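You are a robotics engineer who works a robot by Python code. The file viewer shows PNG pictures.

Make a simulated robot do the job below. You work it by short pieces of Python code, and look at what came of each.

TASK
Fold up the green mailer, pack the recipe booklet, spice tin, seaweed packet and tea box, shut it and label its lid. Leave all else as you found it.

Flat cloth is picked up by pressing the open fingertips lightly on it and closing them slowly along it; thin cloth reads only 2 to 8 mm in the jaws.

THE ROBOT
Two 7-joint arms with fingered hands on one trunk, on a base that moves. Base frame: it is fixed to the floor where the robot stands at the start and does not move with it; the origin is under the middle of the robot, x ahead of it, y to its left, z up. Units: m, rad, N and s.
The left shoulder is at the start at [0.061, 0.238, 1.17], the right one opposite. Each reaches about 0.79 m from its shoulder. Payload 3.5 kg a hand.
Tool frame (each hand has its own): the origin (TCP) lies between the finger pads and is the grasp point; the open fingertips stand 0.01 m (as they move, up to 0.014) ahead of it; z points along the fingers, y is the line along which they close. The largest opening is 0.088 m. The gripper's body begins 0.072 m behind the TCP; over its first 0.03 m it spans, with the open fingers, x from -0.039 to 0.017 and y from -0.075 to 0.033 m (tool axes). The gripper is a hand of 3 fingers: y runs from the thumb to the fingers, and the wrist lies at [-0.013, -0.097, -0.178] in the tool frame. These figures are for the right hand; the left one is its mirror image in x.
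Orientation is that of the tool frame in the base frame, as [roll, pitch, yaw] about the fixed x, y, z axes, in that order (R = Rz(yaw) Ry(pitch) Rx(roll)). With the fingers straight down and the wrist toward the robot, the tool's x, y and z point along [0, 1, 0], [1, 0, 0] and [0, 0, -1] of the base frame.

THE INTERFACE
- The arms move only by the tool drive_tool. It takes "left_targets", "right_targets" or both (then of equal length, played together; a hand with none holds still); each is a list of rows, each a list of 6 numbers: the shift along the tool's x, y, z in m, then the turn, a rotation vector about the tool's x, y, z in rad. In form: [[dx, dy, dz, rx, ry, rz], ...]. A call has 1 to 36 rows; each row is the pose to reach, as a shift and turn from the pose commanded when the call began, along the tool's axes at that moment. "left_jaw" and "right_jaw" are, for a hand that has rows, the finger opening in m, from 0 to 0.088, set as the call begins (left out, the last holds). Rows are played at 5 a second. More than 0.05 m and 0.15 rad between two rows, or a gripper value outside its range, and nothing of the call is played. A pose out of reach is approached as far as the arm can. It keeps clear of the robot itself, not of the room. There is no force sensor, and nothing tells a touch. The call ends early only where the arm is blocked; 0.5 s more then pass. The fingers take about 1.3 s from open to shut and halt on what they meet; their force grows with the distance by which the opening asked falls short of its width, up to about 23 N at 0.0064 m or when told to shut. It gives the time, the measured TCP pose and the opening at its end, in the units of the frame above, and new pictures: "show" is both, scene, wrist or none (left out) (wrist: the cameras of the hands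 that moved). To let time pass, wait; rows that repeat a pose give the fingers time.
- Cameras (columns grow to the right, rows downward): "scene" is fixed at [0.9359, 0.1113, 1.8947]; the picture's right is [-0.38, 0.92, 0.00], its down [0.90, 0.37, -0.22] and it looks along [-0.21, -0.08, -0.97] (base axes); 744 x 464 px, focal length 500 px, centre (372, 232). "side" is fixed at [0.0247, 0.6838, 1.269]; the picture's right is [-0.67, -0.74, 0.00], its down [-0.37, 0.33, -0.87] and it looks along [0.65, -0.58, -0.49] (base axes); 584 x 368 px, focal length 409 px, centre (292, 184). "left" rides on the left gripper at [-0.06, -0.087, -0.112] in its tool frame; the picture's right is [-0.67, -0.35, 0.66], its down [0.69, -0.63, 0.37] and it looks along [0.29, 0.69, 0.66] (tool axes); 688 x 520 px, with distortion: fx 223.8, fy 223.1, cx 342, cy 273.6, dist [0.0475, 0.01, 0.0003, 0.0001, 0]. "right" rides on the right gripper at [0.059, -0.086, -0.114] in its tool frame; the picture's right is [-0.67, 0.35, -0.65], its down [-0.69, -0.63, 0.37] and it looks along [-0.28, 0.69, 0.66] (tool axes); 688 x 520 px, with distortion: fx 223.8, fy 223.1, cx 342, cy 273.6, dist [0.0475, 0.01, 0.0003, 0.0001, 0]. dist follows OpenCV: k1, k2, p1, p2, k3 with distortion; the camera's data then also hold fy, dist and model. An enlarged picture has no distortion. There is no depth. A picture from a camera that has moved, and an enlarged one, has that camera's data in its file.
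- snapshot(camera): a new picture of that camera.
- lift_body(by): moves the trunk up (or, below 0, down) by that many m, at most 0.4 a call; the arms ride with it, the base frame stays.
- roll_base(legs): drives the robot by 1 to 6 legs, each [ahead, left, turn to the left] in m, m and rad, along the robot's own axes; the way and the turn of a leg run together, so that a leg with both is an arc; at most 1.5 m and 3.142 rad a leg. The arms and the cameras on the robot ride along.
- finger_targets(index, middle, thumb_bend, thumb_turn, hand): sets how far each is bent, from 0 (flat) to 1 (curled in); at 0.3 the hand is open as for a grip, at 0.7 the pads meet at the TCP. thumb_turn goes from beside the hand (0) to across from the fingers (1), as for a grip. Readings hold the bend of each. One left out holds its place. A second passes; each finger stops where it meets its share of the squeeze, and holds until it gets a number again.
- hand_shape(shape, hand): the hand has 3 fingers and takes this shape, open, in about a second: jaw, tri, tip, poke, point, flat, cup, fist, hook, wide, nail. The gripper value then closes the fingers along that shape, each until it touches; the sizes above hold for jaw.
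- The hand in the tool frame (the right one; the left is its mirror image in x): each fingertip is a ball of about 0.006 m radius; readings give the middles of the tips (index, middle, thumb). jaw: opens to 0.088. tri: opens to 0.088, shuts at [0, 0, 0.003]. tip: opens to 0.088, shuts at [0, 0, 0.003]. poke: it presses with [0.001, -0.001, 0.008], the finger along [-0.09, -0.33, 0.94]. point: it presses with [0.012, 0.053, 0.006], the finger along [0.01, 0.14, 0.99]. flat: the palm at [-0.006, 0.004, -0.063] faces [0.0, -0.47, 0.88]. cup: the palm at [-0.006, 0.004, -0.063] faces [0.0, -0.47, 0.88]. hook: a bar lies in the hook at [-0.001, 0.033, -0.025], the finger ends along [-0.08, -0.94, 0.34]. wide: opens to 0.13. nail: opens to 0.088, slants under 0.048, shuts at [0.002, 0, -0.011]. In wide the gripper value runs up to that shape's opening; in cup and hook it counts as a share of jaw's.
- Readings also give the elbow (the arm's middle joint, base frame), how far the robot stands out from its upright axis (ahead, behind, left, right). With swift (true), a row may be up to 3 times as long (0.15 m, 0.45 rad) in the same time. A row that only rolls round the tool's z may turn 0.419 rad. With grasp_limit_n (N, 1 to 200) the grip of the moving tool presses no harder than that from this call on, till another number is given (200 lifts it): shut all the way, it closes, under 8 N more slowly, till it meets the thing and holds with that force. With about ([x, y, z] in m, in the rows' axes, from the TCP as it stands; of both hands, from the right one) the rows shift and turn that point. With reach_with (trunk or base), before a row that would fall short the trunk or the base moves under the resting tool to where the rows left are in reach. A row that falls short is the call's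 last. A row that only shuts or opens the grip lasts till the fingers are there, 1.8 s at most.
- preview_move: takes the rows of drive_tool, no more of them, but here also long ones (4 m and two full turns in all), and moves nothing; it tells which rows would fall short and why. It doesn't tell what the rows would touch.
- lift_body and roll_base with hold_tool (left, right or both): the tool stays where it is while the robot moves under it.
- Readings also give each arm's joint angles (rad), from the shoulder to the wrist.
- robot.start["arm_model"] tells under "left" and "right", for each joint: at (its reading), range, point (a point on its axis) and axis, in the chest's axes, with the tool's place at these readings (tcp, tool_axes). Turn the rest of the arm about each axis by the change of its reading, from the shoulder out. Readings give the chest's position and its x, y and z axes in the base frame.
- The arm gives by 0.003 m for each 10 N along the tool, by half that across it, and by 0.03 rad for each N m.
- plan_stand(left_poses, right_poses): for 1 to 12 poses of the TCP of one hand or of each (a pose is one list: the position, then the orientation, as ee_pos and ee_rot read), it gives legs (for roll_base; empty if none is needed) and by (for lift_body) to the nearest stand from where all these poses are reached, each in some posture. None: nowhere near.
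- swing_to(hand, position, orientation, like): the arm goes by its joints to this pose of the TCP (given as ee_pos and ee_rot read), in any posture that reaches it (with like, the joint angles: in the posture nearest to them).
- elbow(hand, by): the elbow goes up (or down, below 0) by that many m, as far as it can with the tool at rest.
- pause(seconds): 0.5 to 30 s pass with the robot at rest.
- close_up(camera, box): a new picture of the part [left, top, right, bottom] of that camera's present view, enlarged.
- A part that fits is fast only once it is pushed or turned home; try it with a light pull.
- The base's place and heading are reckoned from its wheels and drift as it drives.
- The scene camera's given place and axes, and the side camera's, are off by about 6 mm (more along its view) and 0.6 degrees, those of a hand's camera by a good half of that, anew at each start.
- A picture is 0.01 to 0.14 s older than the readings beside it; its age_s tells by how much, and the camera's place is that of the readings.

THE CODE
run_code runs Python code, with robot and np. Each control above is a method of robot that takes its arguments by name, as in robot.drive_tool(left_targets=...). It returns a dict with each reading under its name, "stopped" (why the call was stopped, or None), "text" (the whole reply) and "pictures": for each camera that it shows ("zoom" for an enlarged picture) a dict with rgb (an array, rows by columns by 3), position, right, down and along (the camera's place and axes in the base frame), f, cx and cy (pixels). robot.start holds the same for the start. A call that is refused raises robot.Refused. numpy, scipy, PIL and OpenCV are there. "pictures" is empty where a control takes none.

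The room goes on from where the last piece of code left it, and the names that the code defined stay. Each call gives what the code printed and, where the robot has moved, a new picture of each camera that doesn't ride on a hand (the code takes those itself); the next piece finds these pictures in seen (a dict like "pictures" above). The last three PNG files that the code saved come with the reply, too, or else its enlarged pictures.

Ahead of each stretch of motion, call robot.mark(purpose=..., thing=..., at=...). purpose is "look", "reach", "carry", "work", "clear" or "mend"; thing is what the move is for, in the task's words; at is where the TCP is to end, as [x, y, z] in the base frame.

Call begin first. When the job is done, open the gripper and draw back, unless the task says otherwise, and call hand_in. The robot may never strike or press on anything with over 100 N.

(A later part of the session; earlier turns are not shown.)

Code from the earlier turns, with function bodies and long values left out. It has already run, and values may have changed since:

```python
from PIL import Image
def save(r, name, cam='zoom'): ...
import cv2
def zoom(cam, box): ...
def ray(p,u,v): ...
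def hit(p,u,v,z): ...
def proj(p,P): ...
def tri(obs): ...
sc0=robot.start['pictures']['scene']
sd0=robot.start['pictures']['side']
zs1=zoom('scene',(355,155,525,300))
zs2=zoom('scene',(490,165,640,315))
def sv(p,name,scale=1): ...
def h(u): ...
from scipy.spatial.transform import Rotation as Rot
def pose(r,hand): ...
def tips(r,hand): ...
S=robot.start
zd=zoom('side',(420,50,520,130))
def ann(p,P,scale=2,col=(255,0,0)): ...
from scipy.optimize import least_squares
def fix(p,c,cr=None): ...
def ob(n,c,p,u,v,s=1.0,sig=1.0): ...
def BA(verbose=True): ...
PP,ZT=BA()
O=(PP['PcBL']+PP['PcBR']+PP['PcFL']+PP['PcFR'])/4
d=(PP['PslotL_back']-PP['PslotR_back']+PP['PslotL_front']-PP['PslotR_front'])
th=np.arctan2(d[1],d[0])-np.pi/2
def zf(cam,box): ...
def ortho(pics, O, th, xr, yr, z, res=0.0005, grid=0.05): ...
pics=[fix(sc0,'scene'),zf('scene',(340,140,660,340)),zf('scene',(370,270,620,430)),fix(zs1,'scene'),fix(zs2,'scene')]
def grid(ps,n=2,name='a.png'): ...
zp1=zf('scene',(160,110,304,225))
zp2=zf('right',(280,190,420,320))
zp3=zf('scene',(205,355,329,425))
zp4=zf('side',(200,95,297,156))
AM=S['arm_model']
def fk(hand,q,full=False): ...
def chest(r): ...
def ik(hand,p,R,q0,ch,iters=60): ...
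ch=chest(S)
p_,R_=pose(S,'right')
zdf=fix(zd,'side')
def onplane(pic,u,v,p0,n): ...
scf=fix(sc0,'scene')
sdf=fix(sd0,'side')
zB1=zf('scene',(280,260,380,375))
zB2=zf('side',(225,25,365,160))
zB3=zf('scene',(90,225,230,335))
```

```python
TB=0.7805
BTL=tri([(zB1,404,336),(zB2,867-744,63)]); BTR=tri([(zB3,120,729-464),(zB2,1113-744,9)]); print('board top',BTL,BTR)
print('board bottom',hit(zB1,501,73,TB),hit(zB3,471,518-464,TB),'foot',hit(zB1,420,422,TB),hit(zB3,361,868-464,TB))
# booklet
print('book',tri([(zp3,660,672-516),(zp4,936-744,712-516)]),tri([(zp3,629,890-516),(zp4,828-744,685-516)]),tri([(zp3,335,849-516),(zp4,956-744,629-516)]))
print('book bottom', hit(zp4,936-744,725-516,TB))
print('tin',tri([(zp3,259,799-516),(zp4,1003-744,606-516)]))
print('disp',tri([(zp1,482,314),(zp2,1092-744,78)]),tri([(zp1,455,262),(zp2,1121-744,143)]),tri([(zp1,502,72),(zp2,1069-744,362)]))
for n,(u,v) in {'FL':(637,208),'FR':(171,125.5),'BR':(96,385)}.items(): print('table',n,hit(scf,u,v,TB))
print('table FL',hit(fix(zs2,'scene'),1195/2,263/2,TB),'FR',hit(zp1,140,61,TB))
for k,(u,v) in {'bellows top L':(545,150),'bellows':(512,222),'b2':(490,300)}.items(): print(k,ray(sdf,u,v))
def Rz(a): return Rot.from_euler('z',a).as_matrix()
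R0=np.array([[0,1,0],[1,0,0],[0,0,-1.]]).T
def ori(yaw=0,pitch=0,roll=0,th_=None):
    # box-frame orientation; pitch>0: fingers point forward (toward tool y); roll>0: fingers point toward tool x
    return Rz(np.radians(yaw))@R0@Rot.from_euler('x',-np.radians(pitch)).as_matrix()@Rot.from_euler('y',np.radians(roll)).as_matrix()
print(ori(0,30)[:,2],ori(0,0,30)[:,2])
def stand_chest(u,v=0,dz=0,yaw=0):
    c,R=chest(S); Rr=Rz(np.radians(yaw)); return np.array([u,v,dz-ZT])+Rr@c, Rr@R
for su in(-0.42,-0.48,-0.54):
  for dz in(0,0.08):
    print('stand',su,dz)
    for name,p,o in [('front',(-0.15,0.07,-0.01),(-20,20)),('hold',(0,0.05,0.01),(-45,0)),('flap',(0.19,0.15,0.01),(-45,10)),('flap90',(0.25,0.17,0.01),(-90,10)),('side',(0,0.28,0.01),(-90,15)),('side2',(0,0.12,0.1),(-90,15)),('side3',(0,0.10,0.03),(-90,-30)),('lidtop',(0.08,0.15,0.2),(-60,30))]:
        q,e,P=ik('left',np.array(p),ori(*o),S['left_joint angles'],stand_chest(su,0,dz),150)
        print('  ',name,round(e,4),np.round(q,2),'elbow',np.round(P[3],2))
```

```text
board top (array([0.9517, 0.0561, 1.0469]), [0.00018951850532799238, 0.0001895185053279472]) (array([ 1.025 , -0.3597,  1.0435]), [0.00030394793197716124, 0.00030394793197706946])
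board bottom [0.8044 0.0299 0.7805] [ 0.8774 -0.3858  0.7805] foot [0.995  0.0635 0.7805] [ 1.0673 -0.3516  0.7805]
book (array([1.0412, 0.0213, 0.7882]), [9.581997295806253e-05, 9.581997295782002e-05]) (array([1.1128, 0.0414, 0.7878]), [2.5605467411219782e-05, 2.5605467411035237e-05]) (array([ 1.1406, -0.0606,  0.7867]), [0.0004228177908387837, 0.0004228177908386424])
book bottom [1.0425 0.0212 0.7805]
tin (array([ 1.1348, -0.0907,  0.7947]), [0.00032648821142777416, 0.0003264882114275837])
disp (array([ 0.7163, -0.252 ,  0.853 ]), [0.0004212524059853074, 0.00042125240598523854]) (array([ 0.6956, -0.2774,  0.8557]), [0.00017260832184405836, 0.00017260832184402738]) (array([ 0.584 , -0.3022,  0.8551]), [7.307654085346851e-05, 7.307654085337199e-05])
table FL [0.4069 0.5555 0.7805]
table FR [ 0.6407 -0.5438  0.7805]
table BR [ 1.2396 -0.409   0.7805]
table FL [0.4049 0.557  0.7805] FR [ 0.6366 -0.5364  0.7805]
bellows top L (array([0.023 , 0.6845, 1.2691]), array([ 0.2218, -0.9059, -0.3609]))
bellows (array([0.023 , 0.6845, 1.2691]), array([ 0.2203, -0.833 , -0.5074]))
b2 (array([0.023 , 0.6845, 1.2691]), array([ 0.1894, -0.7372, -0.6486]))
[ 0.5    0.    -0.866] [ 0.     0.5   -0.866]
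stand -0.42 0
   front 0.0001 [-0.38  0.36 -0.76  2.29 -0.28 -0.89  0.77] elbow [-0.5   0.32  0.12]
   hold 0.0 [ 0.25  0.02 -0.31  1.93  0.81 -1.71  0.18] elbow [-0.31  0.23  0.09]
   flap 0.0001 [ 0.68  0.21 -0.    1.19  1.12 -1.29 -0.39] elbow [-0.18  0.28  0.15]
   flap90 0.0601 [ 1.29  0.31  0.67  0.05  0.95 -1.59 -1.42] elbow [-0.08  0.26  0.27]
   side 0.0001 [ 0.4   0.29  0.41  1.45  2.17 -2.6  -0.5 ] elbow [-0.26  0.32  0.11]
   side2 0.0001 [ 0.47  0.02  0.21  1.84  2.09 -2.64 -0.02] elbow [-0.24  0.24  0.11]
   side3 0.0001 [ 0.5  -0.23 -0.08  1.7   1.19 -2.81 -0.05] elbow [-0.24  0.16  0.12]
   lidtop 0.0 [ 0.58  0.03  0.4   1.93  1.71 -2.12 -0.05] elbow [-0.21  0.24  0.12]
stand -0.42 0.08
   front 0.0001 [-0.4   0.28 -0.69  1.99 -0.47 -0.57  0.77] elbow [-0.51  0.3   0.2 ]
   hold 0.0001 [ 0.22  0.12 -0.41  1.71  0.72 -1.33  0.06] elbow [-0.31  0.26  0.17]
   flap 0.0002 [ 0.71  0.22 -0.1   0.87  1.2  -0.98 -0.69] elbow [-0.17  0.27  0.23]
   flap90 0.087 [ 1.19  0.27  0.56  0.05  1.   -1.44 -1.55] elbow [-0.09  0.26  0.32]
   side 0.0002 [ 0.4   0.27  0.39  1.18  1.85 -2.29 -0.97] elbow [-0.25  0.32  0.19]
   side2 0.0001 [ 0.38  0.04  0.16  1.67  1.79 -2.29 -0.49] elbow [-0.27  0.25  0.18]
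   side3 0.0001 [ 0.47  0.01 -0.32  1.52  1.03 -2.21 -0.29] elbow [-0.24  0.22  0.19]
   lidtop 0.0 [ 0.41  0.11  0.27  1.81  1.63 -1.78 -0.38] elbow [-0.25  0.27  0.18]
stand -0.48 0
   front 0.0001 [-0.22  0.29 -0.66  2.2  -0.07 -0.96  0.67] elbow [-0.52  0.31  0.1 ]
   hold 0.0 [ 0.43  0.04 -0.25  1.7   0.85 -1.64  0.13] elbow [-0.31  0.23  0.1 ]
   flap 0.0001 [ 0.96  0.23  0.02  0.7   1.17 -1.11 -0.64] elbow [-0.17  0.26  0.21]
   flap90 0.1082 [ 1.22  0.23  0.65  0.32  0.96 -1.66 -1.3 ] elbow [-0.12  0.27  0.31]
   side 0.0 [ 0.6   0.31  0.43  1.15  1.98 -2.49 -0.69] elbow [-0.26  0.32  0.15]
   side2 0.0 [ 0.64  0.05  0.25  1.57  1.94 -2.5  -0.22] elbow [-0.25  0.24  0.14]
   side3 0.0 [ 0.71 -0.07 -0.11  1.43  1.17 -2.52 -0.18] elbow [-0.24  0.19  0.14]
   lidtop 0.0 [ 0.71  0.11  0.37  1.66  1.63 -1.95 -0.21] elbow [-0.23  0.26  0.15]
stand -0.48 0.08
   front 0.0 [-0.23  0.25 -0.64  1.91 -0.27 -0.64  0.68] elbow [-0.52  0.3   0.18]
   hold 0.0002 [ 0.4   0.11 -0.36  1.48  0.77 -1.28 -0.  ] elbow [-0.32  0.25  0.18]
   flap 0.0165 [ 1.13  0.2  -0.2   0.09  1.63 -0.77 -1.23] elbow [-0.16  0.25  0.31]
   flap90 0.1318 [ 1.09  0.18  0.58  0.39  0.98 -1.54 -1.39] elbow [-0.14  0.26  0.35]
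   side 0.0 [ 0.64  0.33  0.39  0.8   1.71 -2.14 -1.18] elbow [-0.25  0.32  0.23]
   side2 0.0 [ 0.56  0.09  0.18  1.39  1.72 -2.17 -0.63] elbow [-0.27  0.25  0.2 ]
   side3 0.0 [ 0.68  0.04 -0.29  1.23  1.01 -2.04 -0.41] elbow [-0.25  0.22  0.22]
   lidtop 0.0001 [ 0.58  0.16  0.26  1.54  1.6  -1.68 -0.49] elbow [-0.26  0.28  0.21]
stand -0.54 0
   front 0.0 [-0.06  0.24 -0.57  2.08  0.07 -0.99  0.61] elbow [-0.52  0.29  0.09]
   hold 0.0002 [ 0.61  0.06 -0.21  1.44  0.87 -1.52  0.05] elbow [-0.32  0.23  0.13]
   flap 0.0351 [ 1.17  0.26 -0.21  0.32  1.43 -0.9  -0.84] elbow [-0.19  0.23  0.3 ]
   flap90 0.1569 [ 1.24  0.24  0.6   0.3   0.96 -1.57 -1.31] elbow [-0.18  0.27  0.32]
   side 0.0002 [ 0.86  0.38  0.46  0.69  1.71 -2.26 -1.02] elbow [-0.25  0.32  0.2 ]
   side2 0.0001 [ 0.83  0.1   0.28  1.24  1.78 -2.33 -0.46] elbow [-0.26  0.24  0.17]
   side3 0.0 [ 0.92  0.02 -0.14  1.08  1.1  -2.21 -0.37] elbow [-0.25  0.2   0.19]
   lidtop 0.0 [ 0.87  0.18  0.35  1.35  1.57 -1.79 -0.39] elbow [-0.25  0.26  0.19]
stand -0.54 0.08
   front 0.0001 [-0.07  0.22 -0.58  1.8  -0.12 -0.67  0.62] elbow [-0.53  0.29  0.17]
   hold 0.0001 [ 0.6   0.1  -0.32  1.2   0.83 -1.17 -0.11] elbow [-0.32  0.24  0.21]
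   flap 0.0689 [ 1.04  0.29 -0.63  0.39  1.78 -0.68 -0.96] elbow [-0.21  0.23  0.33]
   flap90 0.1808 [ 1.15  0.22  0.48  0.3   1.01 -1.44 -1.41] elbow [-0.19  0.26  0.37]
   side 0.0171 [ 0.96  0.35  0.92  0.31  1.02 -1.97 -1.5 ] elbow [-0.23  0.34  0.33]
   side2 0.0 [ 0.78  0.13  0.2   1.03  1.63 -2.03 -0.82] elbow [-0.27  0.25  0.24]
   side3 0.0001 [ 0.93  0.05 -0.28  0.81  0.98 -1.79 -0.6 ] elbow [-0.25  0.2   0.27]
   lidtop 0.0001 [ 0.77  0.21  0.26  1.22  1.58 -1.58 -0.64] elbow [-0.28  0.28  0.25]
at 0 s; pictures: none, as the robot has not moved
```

```python
from scipy.spatial.transform import Slerp
ST=dict(S); CMD={}
def sync(r,hands=('left','right')):
    global ST
    ST={**ST,**{k:v for k,v in r.items() if k!='pictures'}}
    for hh in hands: CMD[hh]=pose(r,hh)
sync(S)
def leg_to(x,y,hd):
    x0,y0,h0=ST['robot x, y, heading']; d=Rz(-h0)[:2,:2]@np.array([x-x0,y-y0]); t=hd-h0
    V=np.eye(2) if abs(t)<1e-6 else np.array([[np.sin(t),-(1-np.cos(t))],[1-np.cos(t),np.sin(t)]])/t
    a=np.linalg.solve(V,d); return [float(a[0]),float(a[1]),float(t)]
tgt=O+Rz(th)@np.array([-0.46,0,0])
lg=leg_to(tgt[0],tgt[1],th); print(tgt,lg)
robot.mark(purpose='reach',thing='green mailer',at=[0.635,0.418,1.01])
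r=robot.roll_base(legs=[lg]); sync(r)
r=robot.hand_shape(shape='nail',hand='left'); sync(r); print(r['text'])
pl=robot.snapshot(camera='left')['pictures']['left']; pr=robot.snapshot(camera='right')['pictures']['right']
grid([pl,pr],2,'a.png')
```

```text
[0.1537 0.1311 0.7828] [0.17308169181284827, 0.1103294425322898, 0.2912108822941373]
clock: 3.6
left_ee_pos: [0.6298, 0.4231, 1.0098]
left_ee_rot: [-3.139, -0.003, 1.87]
left_opening: 0.0861
left_shape: nail
left_bend: [0.31, 0.9, 0.3, 0.97]
left_fingertips: [[-0.0002, 0.0479, 0.0014], [0.0079, -0.0021, -0.0355], [0.0004, -0.05, 0.0011]]
left_joint angles: [0.883, -0.15, 0.143, 1.883, 0.728, -2.508, 1.004]
left_elbow: [0.3594, 0.3635, 0.9633]
right_ee_pos: [0.6776, 0.015, 0.9381]
right_ee_rot: [-3.14, -0.002, 1.868]
right_opening: 0.0877
right_shape: jaw
right_bend: [0.3, 0.3, 0.3, 0.97]
right_fingertips: [[0.0055, 0.0491, 0.0025], [-0.0092, 0.0505, 0.003], [-0.0006, -0.0494, 0.001]]
right_joint angles: [0.45, 0.33, 0.108, 2.19, 1.183, -2.375, 1.096]
right_elbow: [0.4171, -0.1275, 0.9054]
trunk travel left (down, up): [-0.245, 0.21]
robot x, y, heading: [0.151, 0.1331, 0.298]
stands out: [0.599, 0.263, 0.312, 0.389]
chest position: [0.1604, 0.1343, 1.1685]
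chest axes: [[0.9491, 0.2914, -0.1199], [-0.2934, 0.956, 0.0008], [0.1149, 0.0344, 0.9928]]
at 4 s; pictures: scene, side, a.png
```

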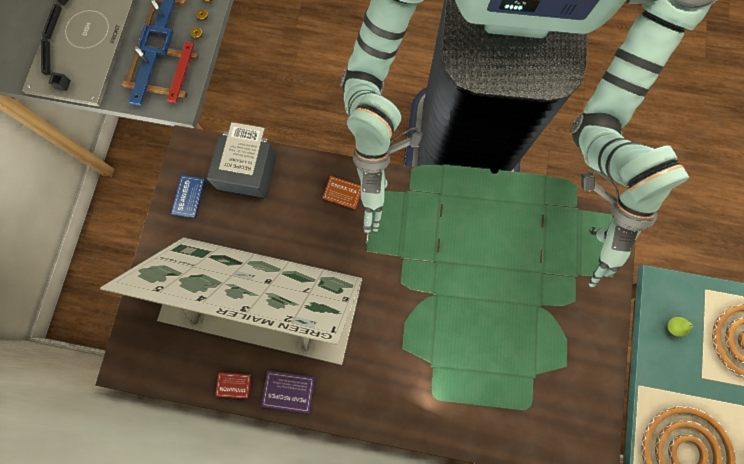

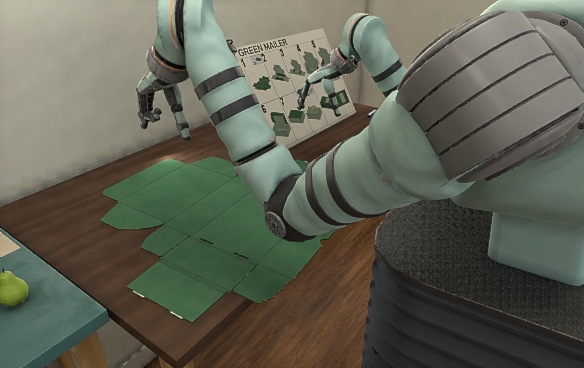

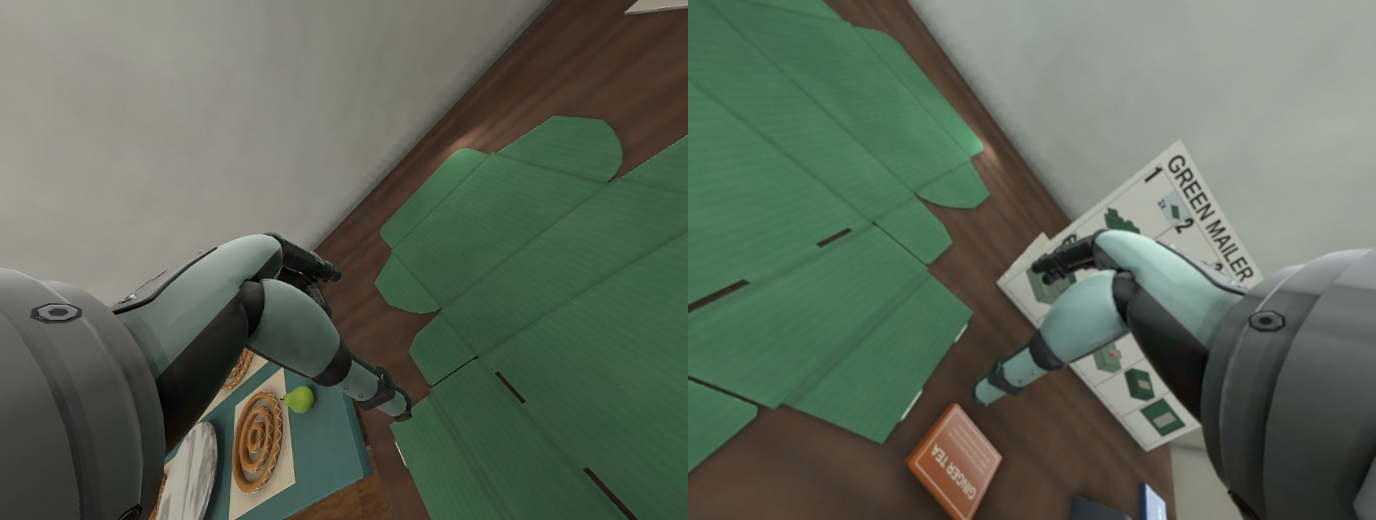

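```python
T_=0.0025
def Tm(R=np.eye(3),t=(0,0,0)):
    M=np.eye(4);M[:3,:3]=R;M[:3,3]=t;return M
def hinge(p,ax,deg):
    R=Rot.from_rotvec(np.array(ax,float)*np.radians(deg)).as_matrix(); p=np.array([p[0],p[1],-T_/2]); return Tm(R,p-R@p)
def mir(P,s): return [(u,s*v) for u,v in P]
PAN={'base':(None,None,None,[(-.079,-.1235),(.079,-.1235),(.079,.1235),(-.079,.1235)]),
'F':('base',(-.079,0),(0,1,0),[(-.079,-.1205),(-.154,-.1205),(-.154,-.011),(-.146,-.007),(-.143,0),(-.146,.007),(-.154,.011),(-.154,.1205),(-.079,.1205)]),
'B':('base',(.079,0),(0,-1,0),[(.079,-.1205),(.1545,-.1205),(.1545,.1205),(.079,.1205)]),
'lid':('B',(.1545,0),(0,-1,0),[(.1545,-.1125),(.3095,-.1125),(.3095,.1125),(.1545,.1125)]),
'tuck':('lid',(.3095,0),(0,-1,0),[(.3095,-.108),(.358,-.108),(.372,-.102),(.378,-.088),(.378,.088),(.372,.102),(.358,.108),(.3095,.108)])}
for n,s in(('L',1),('R',-1)):
    PAN['eF'+n]=('F',(0,s*.1205),(s,0,0),mir([(-.082,.1205),(-.082,.191),(-.086,.195),(-.136,.195),(-.149,.17),(-.152,.1205)],s))
    PAN['eB'+n]=('B',(0,s*.1205),(s,0,0),mir([(.082,.1205),(.082,.191),(.086,.195),(.136,.195),(.149,.17),(.152,.1205)],s))
    PAN['o'+n]=('base',(0,s*.1235),(s,0,0),mir([(-.0805,.1235),(-.0805,.199),(.0805,.199),(.0805,.1235)],s))
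    PAN['s'+n]=('o'+n,(0,s*.199),(s,0,0),mir([(-.0765,.199),(-.0765,.2055),(.0765,.2055),(.0765,.199)],s))
    PAN['i'+n]=('s'+n,(0,s*.2055),(s,0,0),mir([(-.0765,.2055),(-.0735,.2787),(-.057,.2787),(-.055,.2818),(-.029,.2818),(-.027,.2787),(.027,.2787),(.029,.2818),(.055,.2818),(.057,.2787),(.0735,.2787),(.0765,.2055)],s))
    PAN['f'+n]=('lid',(0,s*.1125),(s,0,0),mir([(.157,.1125),(.160,.127),(.173,.146),(.195,.163),(.222,.178),(.279,.178),(.303,.1125)],s))
ANG={k:0.0 for k in PAN}
BX=np.array([O[0],O[1],th])   # box pose in the world (fixed cameras') frame
DR=np.zeros(3)                # reading frame = world turned by DR[2] about O and shifted by DR[:2]
def Tbox(bx=None): 
    bx=BX if bx is None else bx
    return Tm(Rz(bx[2]),(bx[0],bx[1],ZT))
def Tdr(dr=None):
    dr=DR if dr is None else dr
    return Tm(t=(O[0]+dr[0],O[1]+dr[1],0))@Tm(Rz(dr[2]))@Tm(t=(-O[0],-O[1],0))
def panT(ang):
    T={'base':np.eye(4)}
    for k,(par,p,ax,_) in PAN.items():
        if par: T[k]=T[par]@hinge(p,ax,ang[k])
    return T
def ap(T,P): P=np.asarray(P,float); return P@T[:3,:3].T+T[:3,3]
def wpic(p,c,dr=None):
    q=fix(p,c); q['cam']=c
    if c in('left','right'):
        Ti=np.linalg.inv(Tdr(dr)); q['position']=ap(Ti,q['position'])
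        for k in('right','down','along'): q[k]=Ti[:3,:3]@q[k]
    return q
def Z(cam,box=None):
    p=zoom(cam,box) if box is not None else robot.snapshot(camera=cam)['pictures'][cam]
    q=wpic(p,cam); q['raw']=p; return q
def overlay(p,ang=None,bx=None,scale=1,only=None,col=(255,255,0),extra=None):
    im=cv2.resize(p['rgb'],None,fx=scale,fy=scale,interpolation=cv2.INTER_CUBIC) if scale!=1 else p['rgb'].copy()
    T=panT({**ANG,**(ang or {})}); Tb=Tbox(bx)
    polys=[(k,PAN[k][3]) for k in PAN if only is None or k in only]
    if only is None or 'base' in only:
        polys+=[('base',[(a*.026,b*.1148),(a*.058,b*.1148),(a*.058,b*.1192),(a*.026,b*.1192)]) for a in(1,-1) for b in(1,-1)]
    for k,P in polys:
        P=np.array([(u,v,0) for u,v in P]); Q=np.concatenate([np.linspace(P[i],P[(i+1)%len(P)],max(2,int(np.linalg.norm(P[i]-P[(i+1)%len(P)])/0.004))) for i in range(len(P))])
        W=ap(Tb@T[k],Q); dd=W-p['position']; ok=dd@p['along']>0.35*np.linalg.norm(dd,axis=1)
        for q in proj(p,W[ok])*scale:
            if 0<=q[0]<im.shape[1] and 0<=q[1]<im.shape[0]: cv2.circle(im,(int(q[0]),int(q[1])),1 if scale>1 else 0,col,-1)
    if extra is not None:
        for q in proj(p,extra)*scale: cv2.drawMarker(im,(int(q[0]),int(q[1])),(255,0,0),cv2.MARKER_CROSS,10,1)
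    return im
a1=Z('left',(360,100,688,520)); a2=Z('right',(0,100,330,450))
Image.fromarray(overlay(a1,scale=2)).save('a.png'); Image.fromarray(overlay(a2,scale=2)).save('b.png')
grid([Z('side',(125,60,222,150)),Z('left',(290,230,430,430))],2,'c.png')
```

```text
at 4 s; pictures: a.png, b.png, c.png
```

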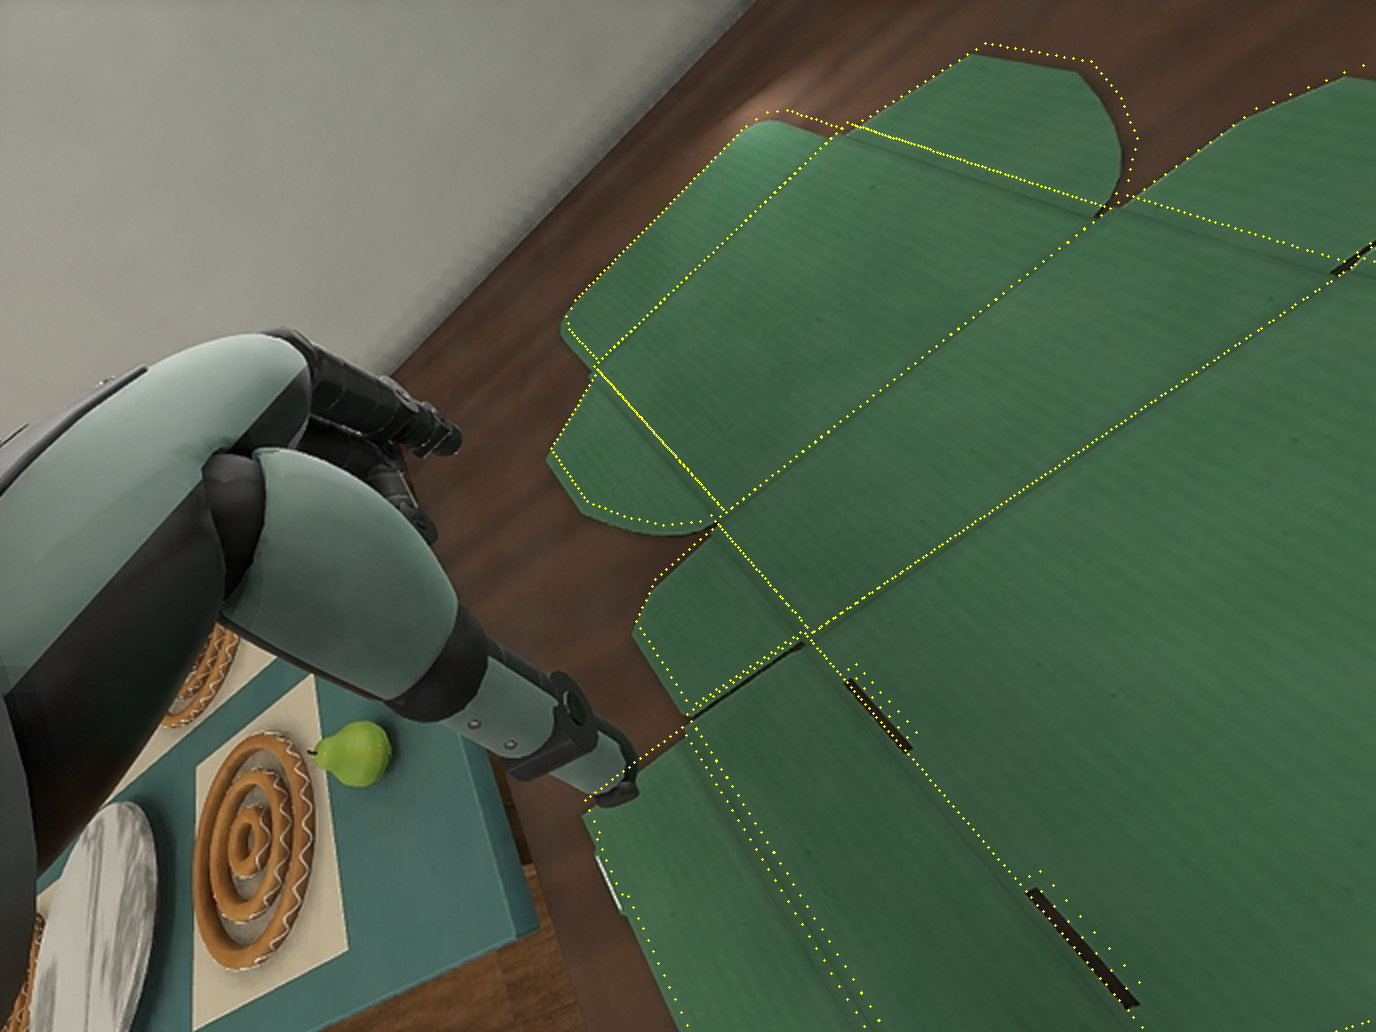

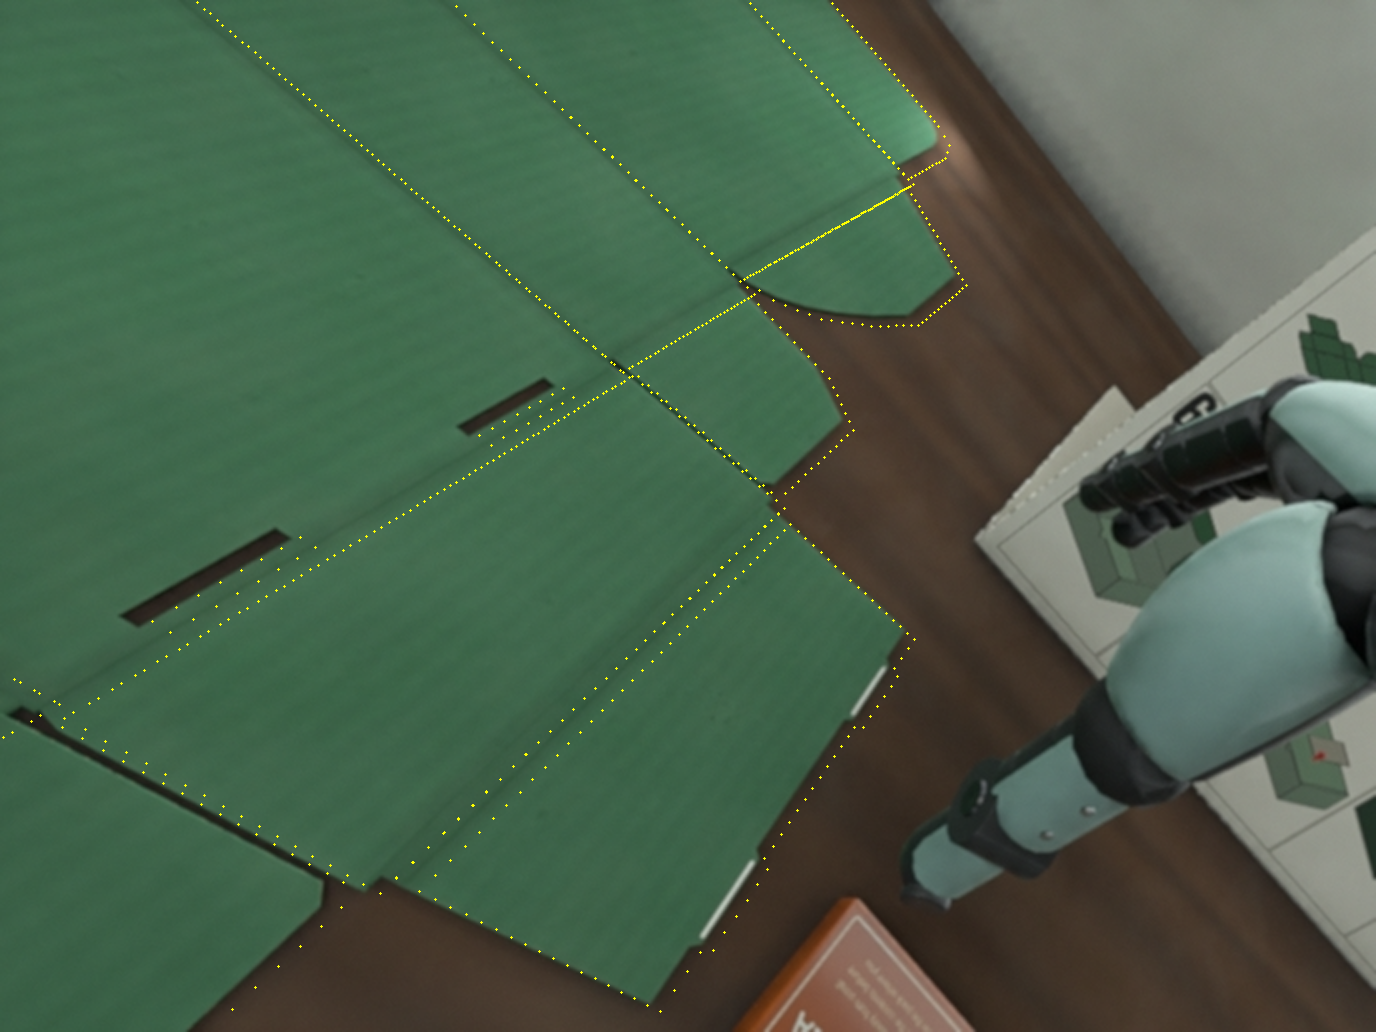

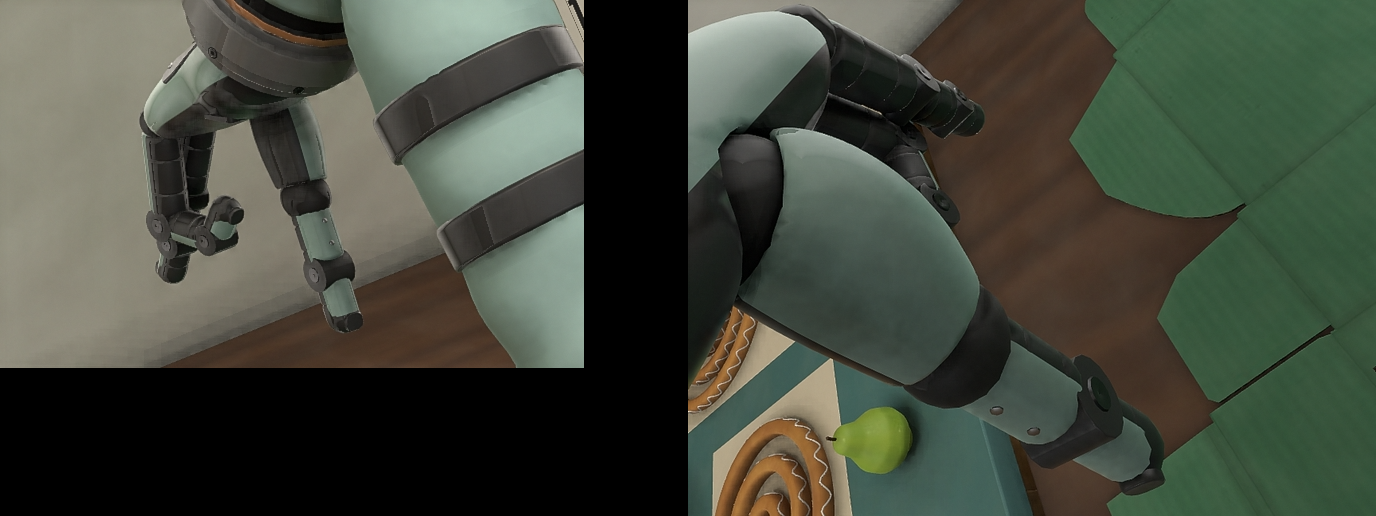

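```python
def fit(obs,params,apply=True,prior=None):
    # obs: (pic, panel, (u,v[,z]), px, py); params: list from 'DR','BX', angle names
    global DR,BX
    def unpack(x):
        dr=DR.copy();bx=BX.copy();an=dict(ANG);i=0
        for k in params:
            if k=='DR': dr=x[i:i+3];i+=3
            elif k=='BX': bx=x[i:i+3];i+=3
            else: an[k]=np.degrees(x[i]);i+=1
        return dr,bx,an
    x0=np.concatenate([DR if k=='DR' else BX if k=='BX' else [np.radians(ANG[k])] for k in params])
    def res(x):
        dr,bx,an=unpack(x);T=panT(an);Tb=Tbox(bx);r=[]
        for p,k,uv,a,b in obs:
            q=wpic(p['raw'],p['cam'],dr) if 'DR' in params else p
            W=ap(Tb@T[k],[uv[0],uv[1],uv[2] if len(uv)>2 else 0]); d=(W-q['position'])@q['along']
            r.append((proj(q,W)[0]-[a,b])*d/q['f']*1000)
        r.append((x-x0)*0.5)
        return np.concatenate(r)
    s=least_squares(res,x0,loss='soft_l1',f_scale=1.5,x_scale=0.01); dr,bx,an=unpack(s.x)
    print('res mm',np.round(s.fun[:2*len(obs)],1)); print('DR',dr,'BX',bx,{k:round(an[k],1) for k in params if k in an})
    if apply: DR=dr.copy();BX=bx.copy();ANG.update(an)
o=[(a1,'base',(.042,.117),879,714),(a1,'base',(-.042,.117),1084,948),(a1,'base',(.0812,.1205),803,644),(a1,'base',(.0812,-.1205),1334,271),(a1,'fR',(.279,-.178),972,54),(a1,'fL',(.279,.178),547,458),(a1,'iL',(.0735,.2787),583,816),
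(a2,'base',(.042,-.117),505,406),(a2,'base',(-.042,-.117),205,577),(a2,'iR',(.0735,-.2787),904,630),(a2,'iR',(-.0735,-.2787),651,1003),(a2,'fR',(.279,-.178),956,274),(a2,'eBR',(.136,-.195),841,419),(a2,'base',(-.0812,-.1205),16,711)]
fit([(p,k,uv,a/2,b/2) for p,k,uv,a,b in o],['DR'])

def TB2R(): return Tdr()@Tbox()
def b2r(p,R): T=TB2R(); return ap(T,p),T[:3,:3]@R
def r2b(p,R): T=np.linalg.inv(TB2R()); return ap(T,p),T[:3,:3]@R
def cur(hand): return r2b(*CMD[hand])
def meas(hand): return r2b(*pose(ST,hand))
def tipsb(hand): p,R=meas(hand); return p+np.array(ST[hand+'_fingertips'])@R.T
def dense(p0,R0_,wps,rnd=0.02):
    # wps: (pos,R,step[,round]); returns row poses, corners rounded, speed eased
    Ps=[np.array(p0,float)]+[np.array(w[0],float) for w in wps]; Rs=[R0_]+[w[1] for w in wps]
    P=[Ps[0]];Q=[Rot.from_matrix(Rs[0]).as_quat()];V=[wps[0][2]];W=[0.0]
    for i,w in enumerate(wps):
        ang=Rot.from_matrix(Rs[i].T@Rs[i+1]).magnitude(); L=max(np.linalg.norm(Ps[i+1]-Ps[i]),ang*0.33)
        n=max(1,int(np.ceil(L/0.001))); sl=Slerp([0,1],Rot.from_matrix([Rs[i],Rs[i+1]])); t=np.arange(1,n+1)/n
        for tt,q in zip(t,sl(t).as_quat()):
            if q@Q[-1]<0: q=-q
            P.append(Ps[i]+(Ps[i+1]-Ps[i])*tt);Q.append(q);V.append(w[2]);W.append(0.0)
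        W[-1]=(w[3] if len(w)>3 else rnd) if i<len(wps)-1 else 0.0
    P=np.array(P);Q=np.array(Q);V=np.array(V);N=len(P); X=np.hstack([P,Q]); Y=X.copy()
    ks=[0]+[i for i in range(1,N-1) if W[i]>0]+[N-1]
    for j in range(1,len(ks)-1):
        k=ks[j]; m=int(min(W[k]/0.001,(k-ks[j-1])//2,(ks[j+1]-k)//2))
        if m>=2:
            t=np.linspace(0,1,2*m+1)[:,None]; Y[k-m:k+m+1]=(1-t)**2*X[k-m]+2*t*(1-t)*X[k]+t**2*X[k+m]
    P=Y[:,:3];RR=Rot.from_quat(Y[:,3:])
    ds=np.maximum(np.linalg.norm(np.diff(P,axis=0),axis=1),(RR[:-1].inv()*RR[1:]).magnitude()*0.33)+1e-9
    v=np.minimum(V,0.046); acc=0.02; v[0]=min(v[0],0.008); v[-1]=min(v[-1],0.008)
    for i in range(1,N): v[i]=min(v[i],np.sqrt(v[i-1]**2+2*acc*ds[i-1]))
    for i in range(N-2,-1,-1): v[i]=min(v[i],np.sqrt(v[i+1]**2+2*acc*ds[i]))
    tt=np.r_[0,np.cumsum(ds/((v[1:]+v[:-1])/2))]
    return tt,P,RR
def sample(tr,n,T=None,delay=0):
    tt,P,RR=tr; T=n if T is None else T
    t=np.clip((np.arange(1,n+1)-delay)/T,0,1)*tt[-1]
    return [(np.array([np.interp(x,tt,P[:,k]) for k in range(3)]),Slerp(tt,RR)(x).as_matrix()) for x in t]
def rows(hand,poses):
    p0,R0_=CMD[hand]; out=[]
    for p,R in poses:
        p,R=b2r(p,R); out.append([float(x) for x in np.r_[R0_.T@(p-p0),Rot.from_matrix(R0_.T@R).as_rotvec()]])
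    return out
def status():
    for hh in('left','right'):
        p,R=meas(hh);pc,Rc=cur(hh); e=Rot.from_matrix(R@Rc.T).as_rotvec()
        print(hh,'tcp',p,'err mm',np.round((p-pc)*1000,1),'rad',np.round(e,3),'open',ST[hh+'_opening'],'bend',ST[hh+'_bend'],'\n    tips',np.round(tipsb(hh),4).tolist(),'\n    q',ST[hh+'_joint angles'],'elb',np.round(r2b(np.array(ST[hh+'_elbow']),np.eye(3))[0],3))
def play(pl,pr,lj=None,rj=None,dry=False,quiet=False,**kw):
    n=len(pl or pr); r=None; i=0; chunks=int(np.ceil(n/36)); sz=int(np.ceil(n/chunks))
    while i<n:
        a={}
        if pl: a['left_targets']=rows('left',pl[i:i+sz])
        if pr: a['right_targets']=rows('right',pr[i:i+sz])
        if dry:
            print(n,'rows',robot.preview_move(**a)['text']); return
        if lj is not None and i==0: a['left_jaw']=lj
        if rj is not None and i==0: a['right_jaw']=rj
        r=robot.drive_tool(**a,**kw); sync(r,())
        if pl: CMD['left']=b2r(*pl[i:i+sz][-1])
        if pr: CMD['right']=b2r(*pr[i:i+sz][-1])
        extra=[l for l in r['text'].split('\n') if l.split(':')[0] not in ST]
        if r['stopped'] or extra: print('STOP' if r['stopped'] else '',r['stopped'],extra)
        if r['stopped']:
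            for hh,x in(('left',pl),('right',pr)):
                if x: CMD[hh]=pose(r,hh)
            break
        i+=sz
    if not quiet: print(n,'rows; clock',ST['clock']); status()
    return r
def go(L=None,R=None,lj=None,rj=None,dry=False,nmin=1,**kw):
    tl=dense(*cur('left'),L) if L else None; tr=dense(*cur('right'),R) if R else None
    n=max([nmin]+[int(np.ceil(t[0][-1])) for t in(tl,tr) if t])
    return play(sample(tl,n) if tl else None,sample(tr,n) if tr else None,lj,rj,dry,**kw)
def mark(purpose,thing,p): robot.mark(purpose=purpose,thing=thing,at=[round(float(x),4) for x in b2r(np.array(p,float),np.eye(3))[0]])
def at(tip,R,off): return np.array(tip,float)-R@np.array(off,float)
status()
print('robot in box frame',r2b(np.r_[ST['robot x, y, heading'][:2],0],np.eye(3))[0])
```

```text
res mm [-0.5  0.6 -0.9 -0.2  1.1 -0.2  0.2  2.   1.1  1.2 -0.4  1.8 -0.2  0.6  1.8  0.   2.5 -0.7  0.4  0.2 -0.7  0.1 -0.2  1.1  0.3  1.  -0.1 -0.9]
DR [-0.0042  0.0041  0.0116] BX [0.5946 0.2623 0.2892] {}
left tcp [0.0841 0.138  0.2269] err mm [0. 0. 0.] rad [0. 0. 0.] open 0.0861 bend [0.31, 0.9, 0.3, 0.97] 
    tips [[0.132, 0.1377, 0.2254], [0.0822, 0.1458, 0.2625], [0.0341, 0.1385, 0.226]] 
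    q [0.883, -0.15, 0.143, 1.883, 0.728, -2.508, 1.004] elb [-0.192  0.161  0.18 ]
right tcp [ 0.0089 -0.266   0.1552] err mm [0. 0. 0.] rad [0. 0. 0.] open 0.0877 bend [0.3, 0.3, 0.3, 0.97] 
    tips [[0.058, -0.2606, 0.1527], [0.0594, -0.2753, 0.1522], [-0.0405, -0.2664, 0.1543]] 
    q [0.45, 0.33, 0.108, 2.19, 1.183, -2.375, 1.096] elb [-0.282 -0.325  0.123]
robot in box frame [-0.4591  0.0028 -0.7829]
at 4 s; pictures: none, as the robot has not moved
```

```python
def tilt(R,tu=0,tv=0):
    # fingers lean toward +u by tu, toward +v by tv (deg)
    return Rot.from_euler('y',-np.radians(tu)).as_matrix()@Rot.from_euler('x',np.radians(tv)).as_matrix()@R
Rf=tilt(ori(-85),33); Rh=ori(70)
print(Rf)
Lw=[((-0.12,0.10,0.10),tilt(ori(-60),22),0.045,0.05),((-0.178,0.065,0.02),Rf,0.04,0.03),((-0.168,0.06,-0.018),Rf,0.02)]
Rw=[((0.0,-0.06,0.07),Rh,0.04,0.04),((0.0,-0.05,0.02),Rh,0.02,0.005),((0.0,-0.05,0.0085),Rh,0.005)]
go(Lw,Rw,dry=True)
```

```text
[[ 0.8355  0.0731  0.5446]
 [ 0.0872 -0.9962  0.    ]
 [ 0.5426  0.0475 -0.8387]]
16 rows every row is in reach
left fingertips at the last pose, as now bent (base frame): [[0.43, 0.23, 0.766], [0.398, 0.273, 0.8], [0.394, 0.321, 0.762]]
right fingertips at the last pose, as now bent (base frame): [[0.601, 0.268, 0.79], [0.615, 0.268, 0.789], [0.601, 0.169, 0.792]]
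at 4 s; pictures: scene, side
```

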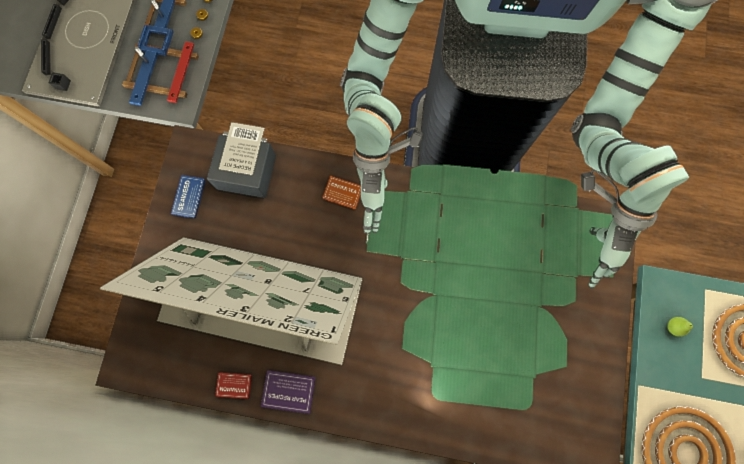

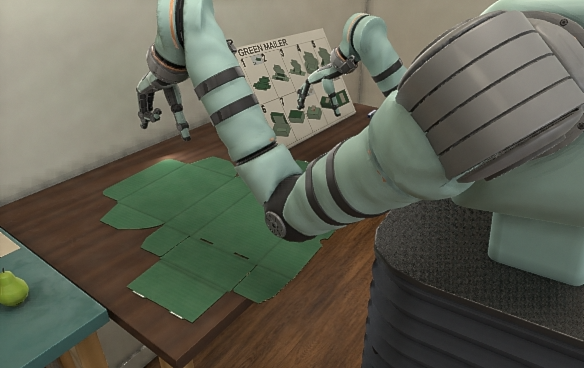

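```python
mark('reach','green mailer',Lw[-1][0])
r=go(Lw,Rw,lj=0.036,rj=0.075)
print(ST['left_fingertips'],ST['right_fingertips'])
pl=Z('left');pr=Z('right')
grid([overlay(pl,extra=ap(Tbox(),tipsb('left'))),overlay(pr,extra=ap(Tbox(),tipsb('right')))],2,'a.png')
def around(cam,Pb,w,ref=None):
    p=ref or {'scene':scf,'side':sdf}.get(cam) or Z(cam)
    q=proj(p,ap(Tbox(),Pb))[0]; Hh,Ww=p['rgb'].shape[:2]; hh=w*Hh/Ww
    x=np.clip(q[0]-w/2,0,Ww-w);y=np.clip(q[1]-hh/2,0,Hh-hh)
    return Z(cam,(int(x),int(y),int(x+w),int(y+hh)))
c=meas('left')[0]
grid([around('side',c,98),around('scene',c,124),around('left',c,160),around('scene',meas('right')[0],124)],2,'b.png')
```

```text
16 rows; clock 7.9
left tcp [-0.167   0.0605 -0.0174] err mm [1.  0.5 0.6] rad [ 0.001 -0.003 -0.004] open 0.0368 bend [0.62, 0.93, 0.42, 1.0] 
    tips [[-0.1726, 0.0363, -0.0076], [-0.1832, 0.064, 0.0208], [-0.1755, 0.0862, -0.009]] 
    q [-0.04, 0.562, -0.791, 2.265, 0.489, -1.005, -0.463] elb [-0.436  0.387  0.115]
right tcp [-0.0006 -0.0493  0.0095] err mm [-0.6  0.7  1. ] rad [0.002 0.004 0.001] open 0.0733 bend [0.36, 0.36, 0.37, 0.98] 
    tips [[0.0096, -0.007, 0.0074], [0.0232, -0.0117, 0.0061], [-0.0155, -0.0904, 0.0069]] 
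    q [0.51, 0.241, -0.375, 1.669, 1.272, -1.658, -0.126] elb [-0.268 -0.284  0.122]
[[-0.0014, 0.0242, -0.0112], [0.0076, -0.0028, -0.0408], [-0.0004, -0.0258, -0.0117]] [[0.0048, 0.0433, 0.0022], [-0.0096, 0.0435, 0.0034], [-0.0001, -0.0437, 0.0026]]
at 8 s; pictures: scene, side, a.png, b.png
```

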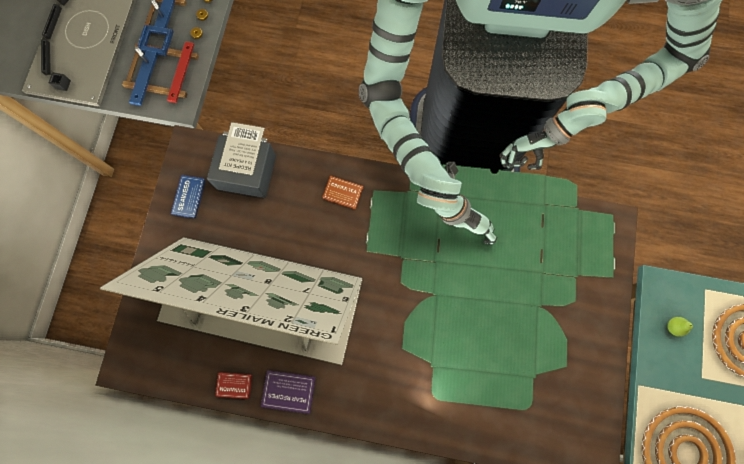

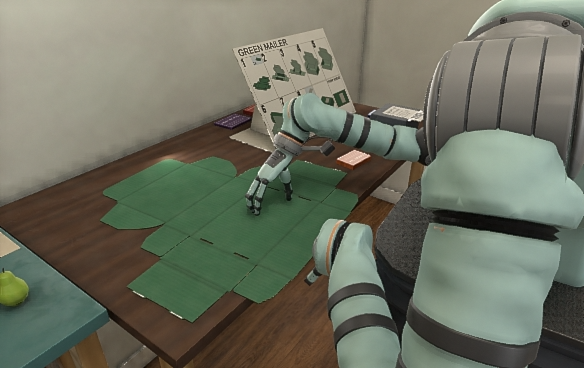

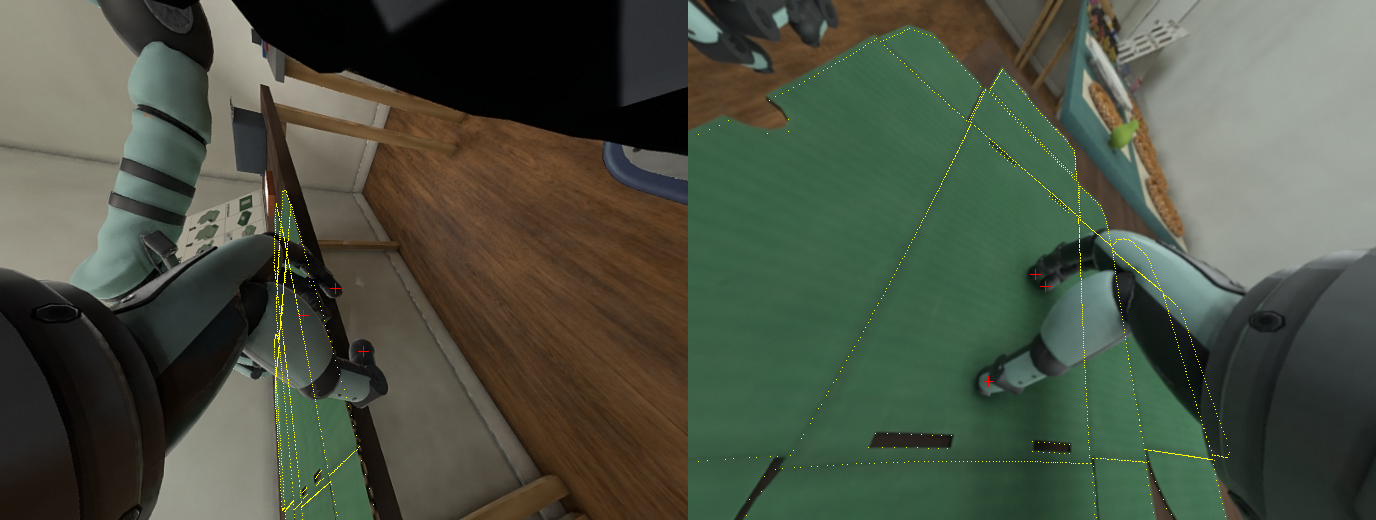

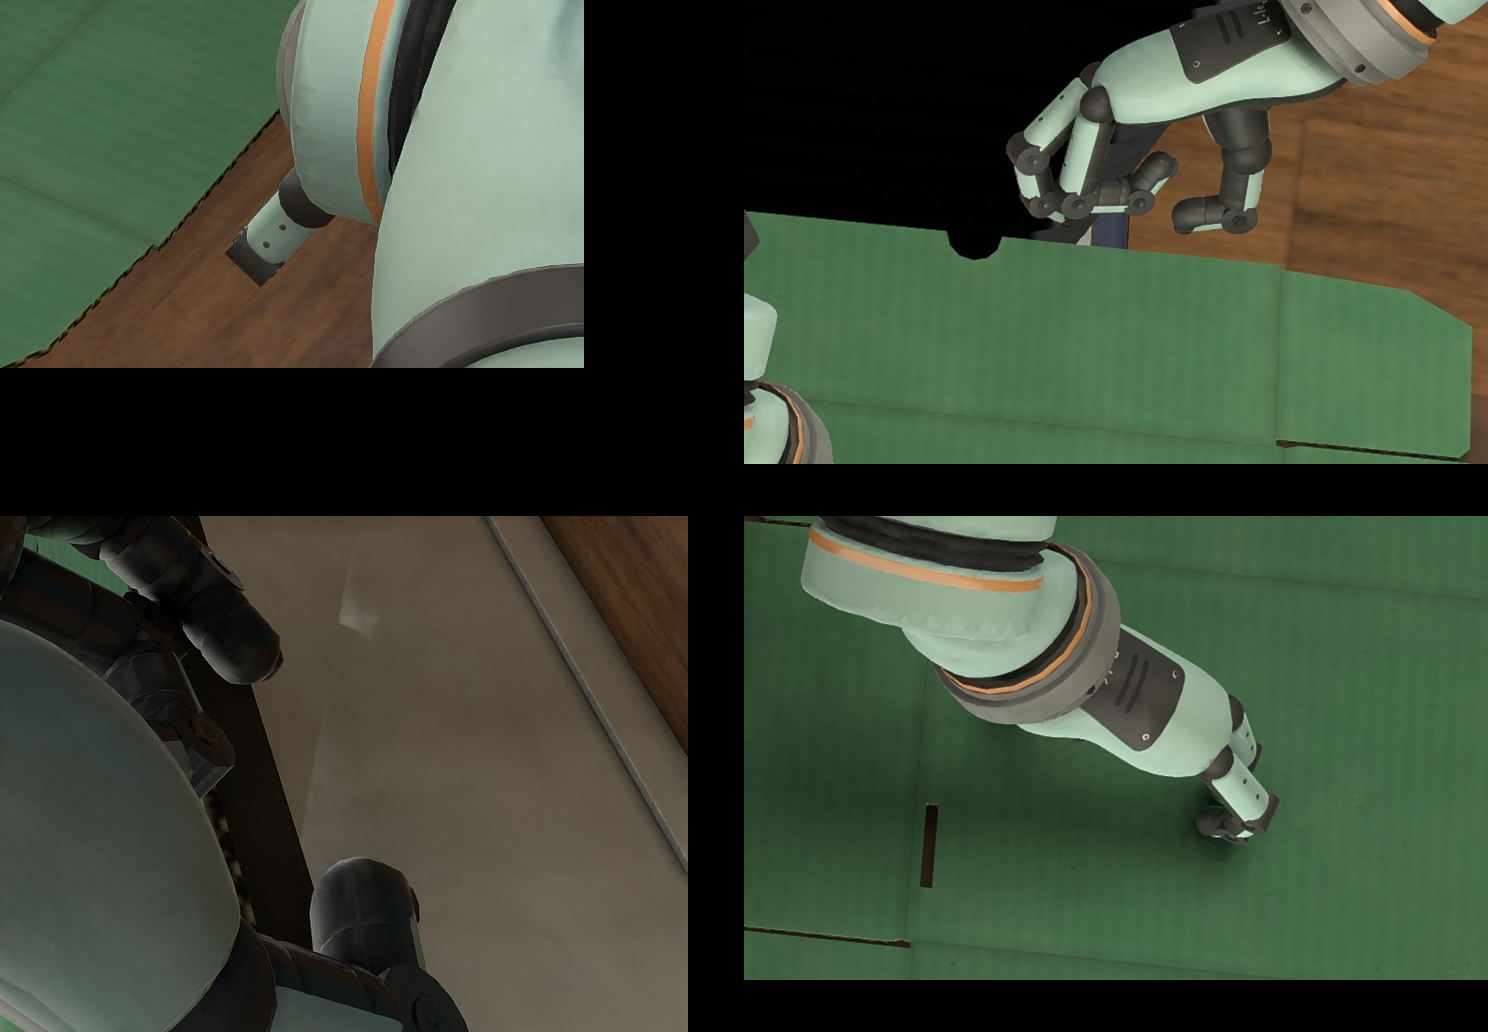

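```python
pL,RL=meas('left')
def toolview(p,hand,x=0,res=0.0002,yr=(-0.08,0.06),zr=(-0.11,0.02)):
    pp,RR=meas(hand); ys=np.arange(yr[0],yr[1],res); zs=np.arange(zr[0],zr[1],res); Y,Zz=np.meshgrid(ys,zs)
    P=ap(Tbox(),pp+np.stack([np.full_like(Y,x),Y,Zz],-1).reshape(-1,3)@RR.T)
    q=proj(p,P).reshape(Y.shape+(2,)).astype(np.float32)-0.5
    im=cv2.remap(p['rgb'],q[...,0],q[...,1],cv2.INTER_CUBIC)
    im=np.clip((im/255.)**0.6*255,0,255).astype(np.uint8)
    for a in np.arange(-0.1,0.1,0.01):
        for b in np.arange(-0.12,0.04,0.01): cv2.drawMarker(im,(int(round((a-yr[0])/res)),int(round((b-zr[0])/res))),(255,255,0) if abs(a)>1e-6 and abs(b)>1e-6 else (0,255,255),cv2.MARKER_CROSS,4,1)
    for t in ST[hand+'_fingertips']: cv2.circle(im,(int((t[1]-yr[0])/res),int((t[2]-zr[0])/res)),int(0.006/res),(255,0,0),1)
    return im
z1=around('scene',pL+RL@[0,0,-0.025],60); z2=Z('right',(0,0,170,128))
grid([toolview(z1,'left'),toolview(z2,'left'),z1,z2],2,'a.png')
for p in(z1,z2): 
    d=ap(Tbox(),pL)-p['position']; print((Tbox()[:3,:3]@RL).T@d/np.linalg.norm(d))
```

```text
[-0.7716 -0.3027  0.5595]
[-0.5576 -0.7671  0.3174]
at 8 s; pictures: a.png
```

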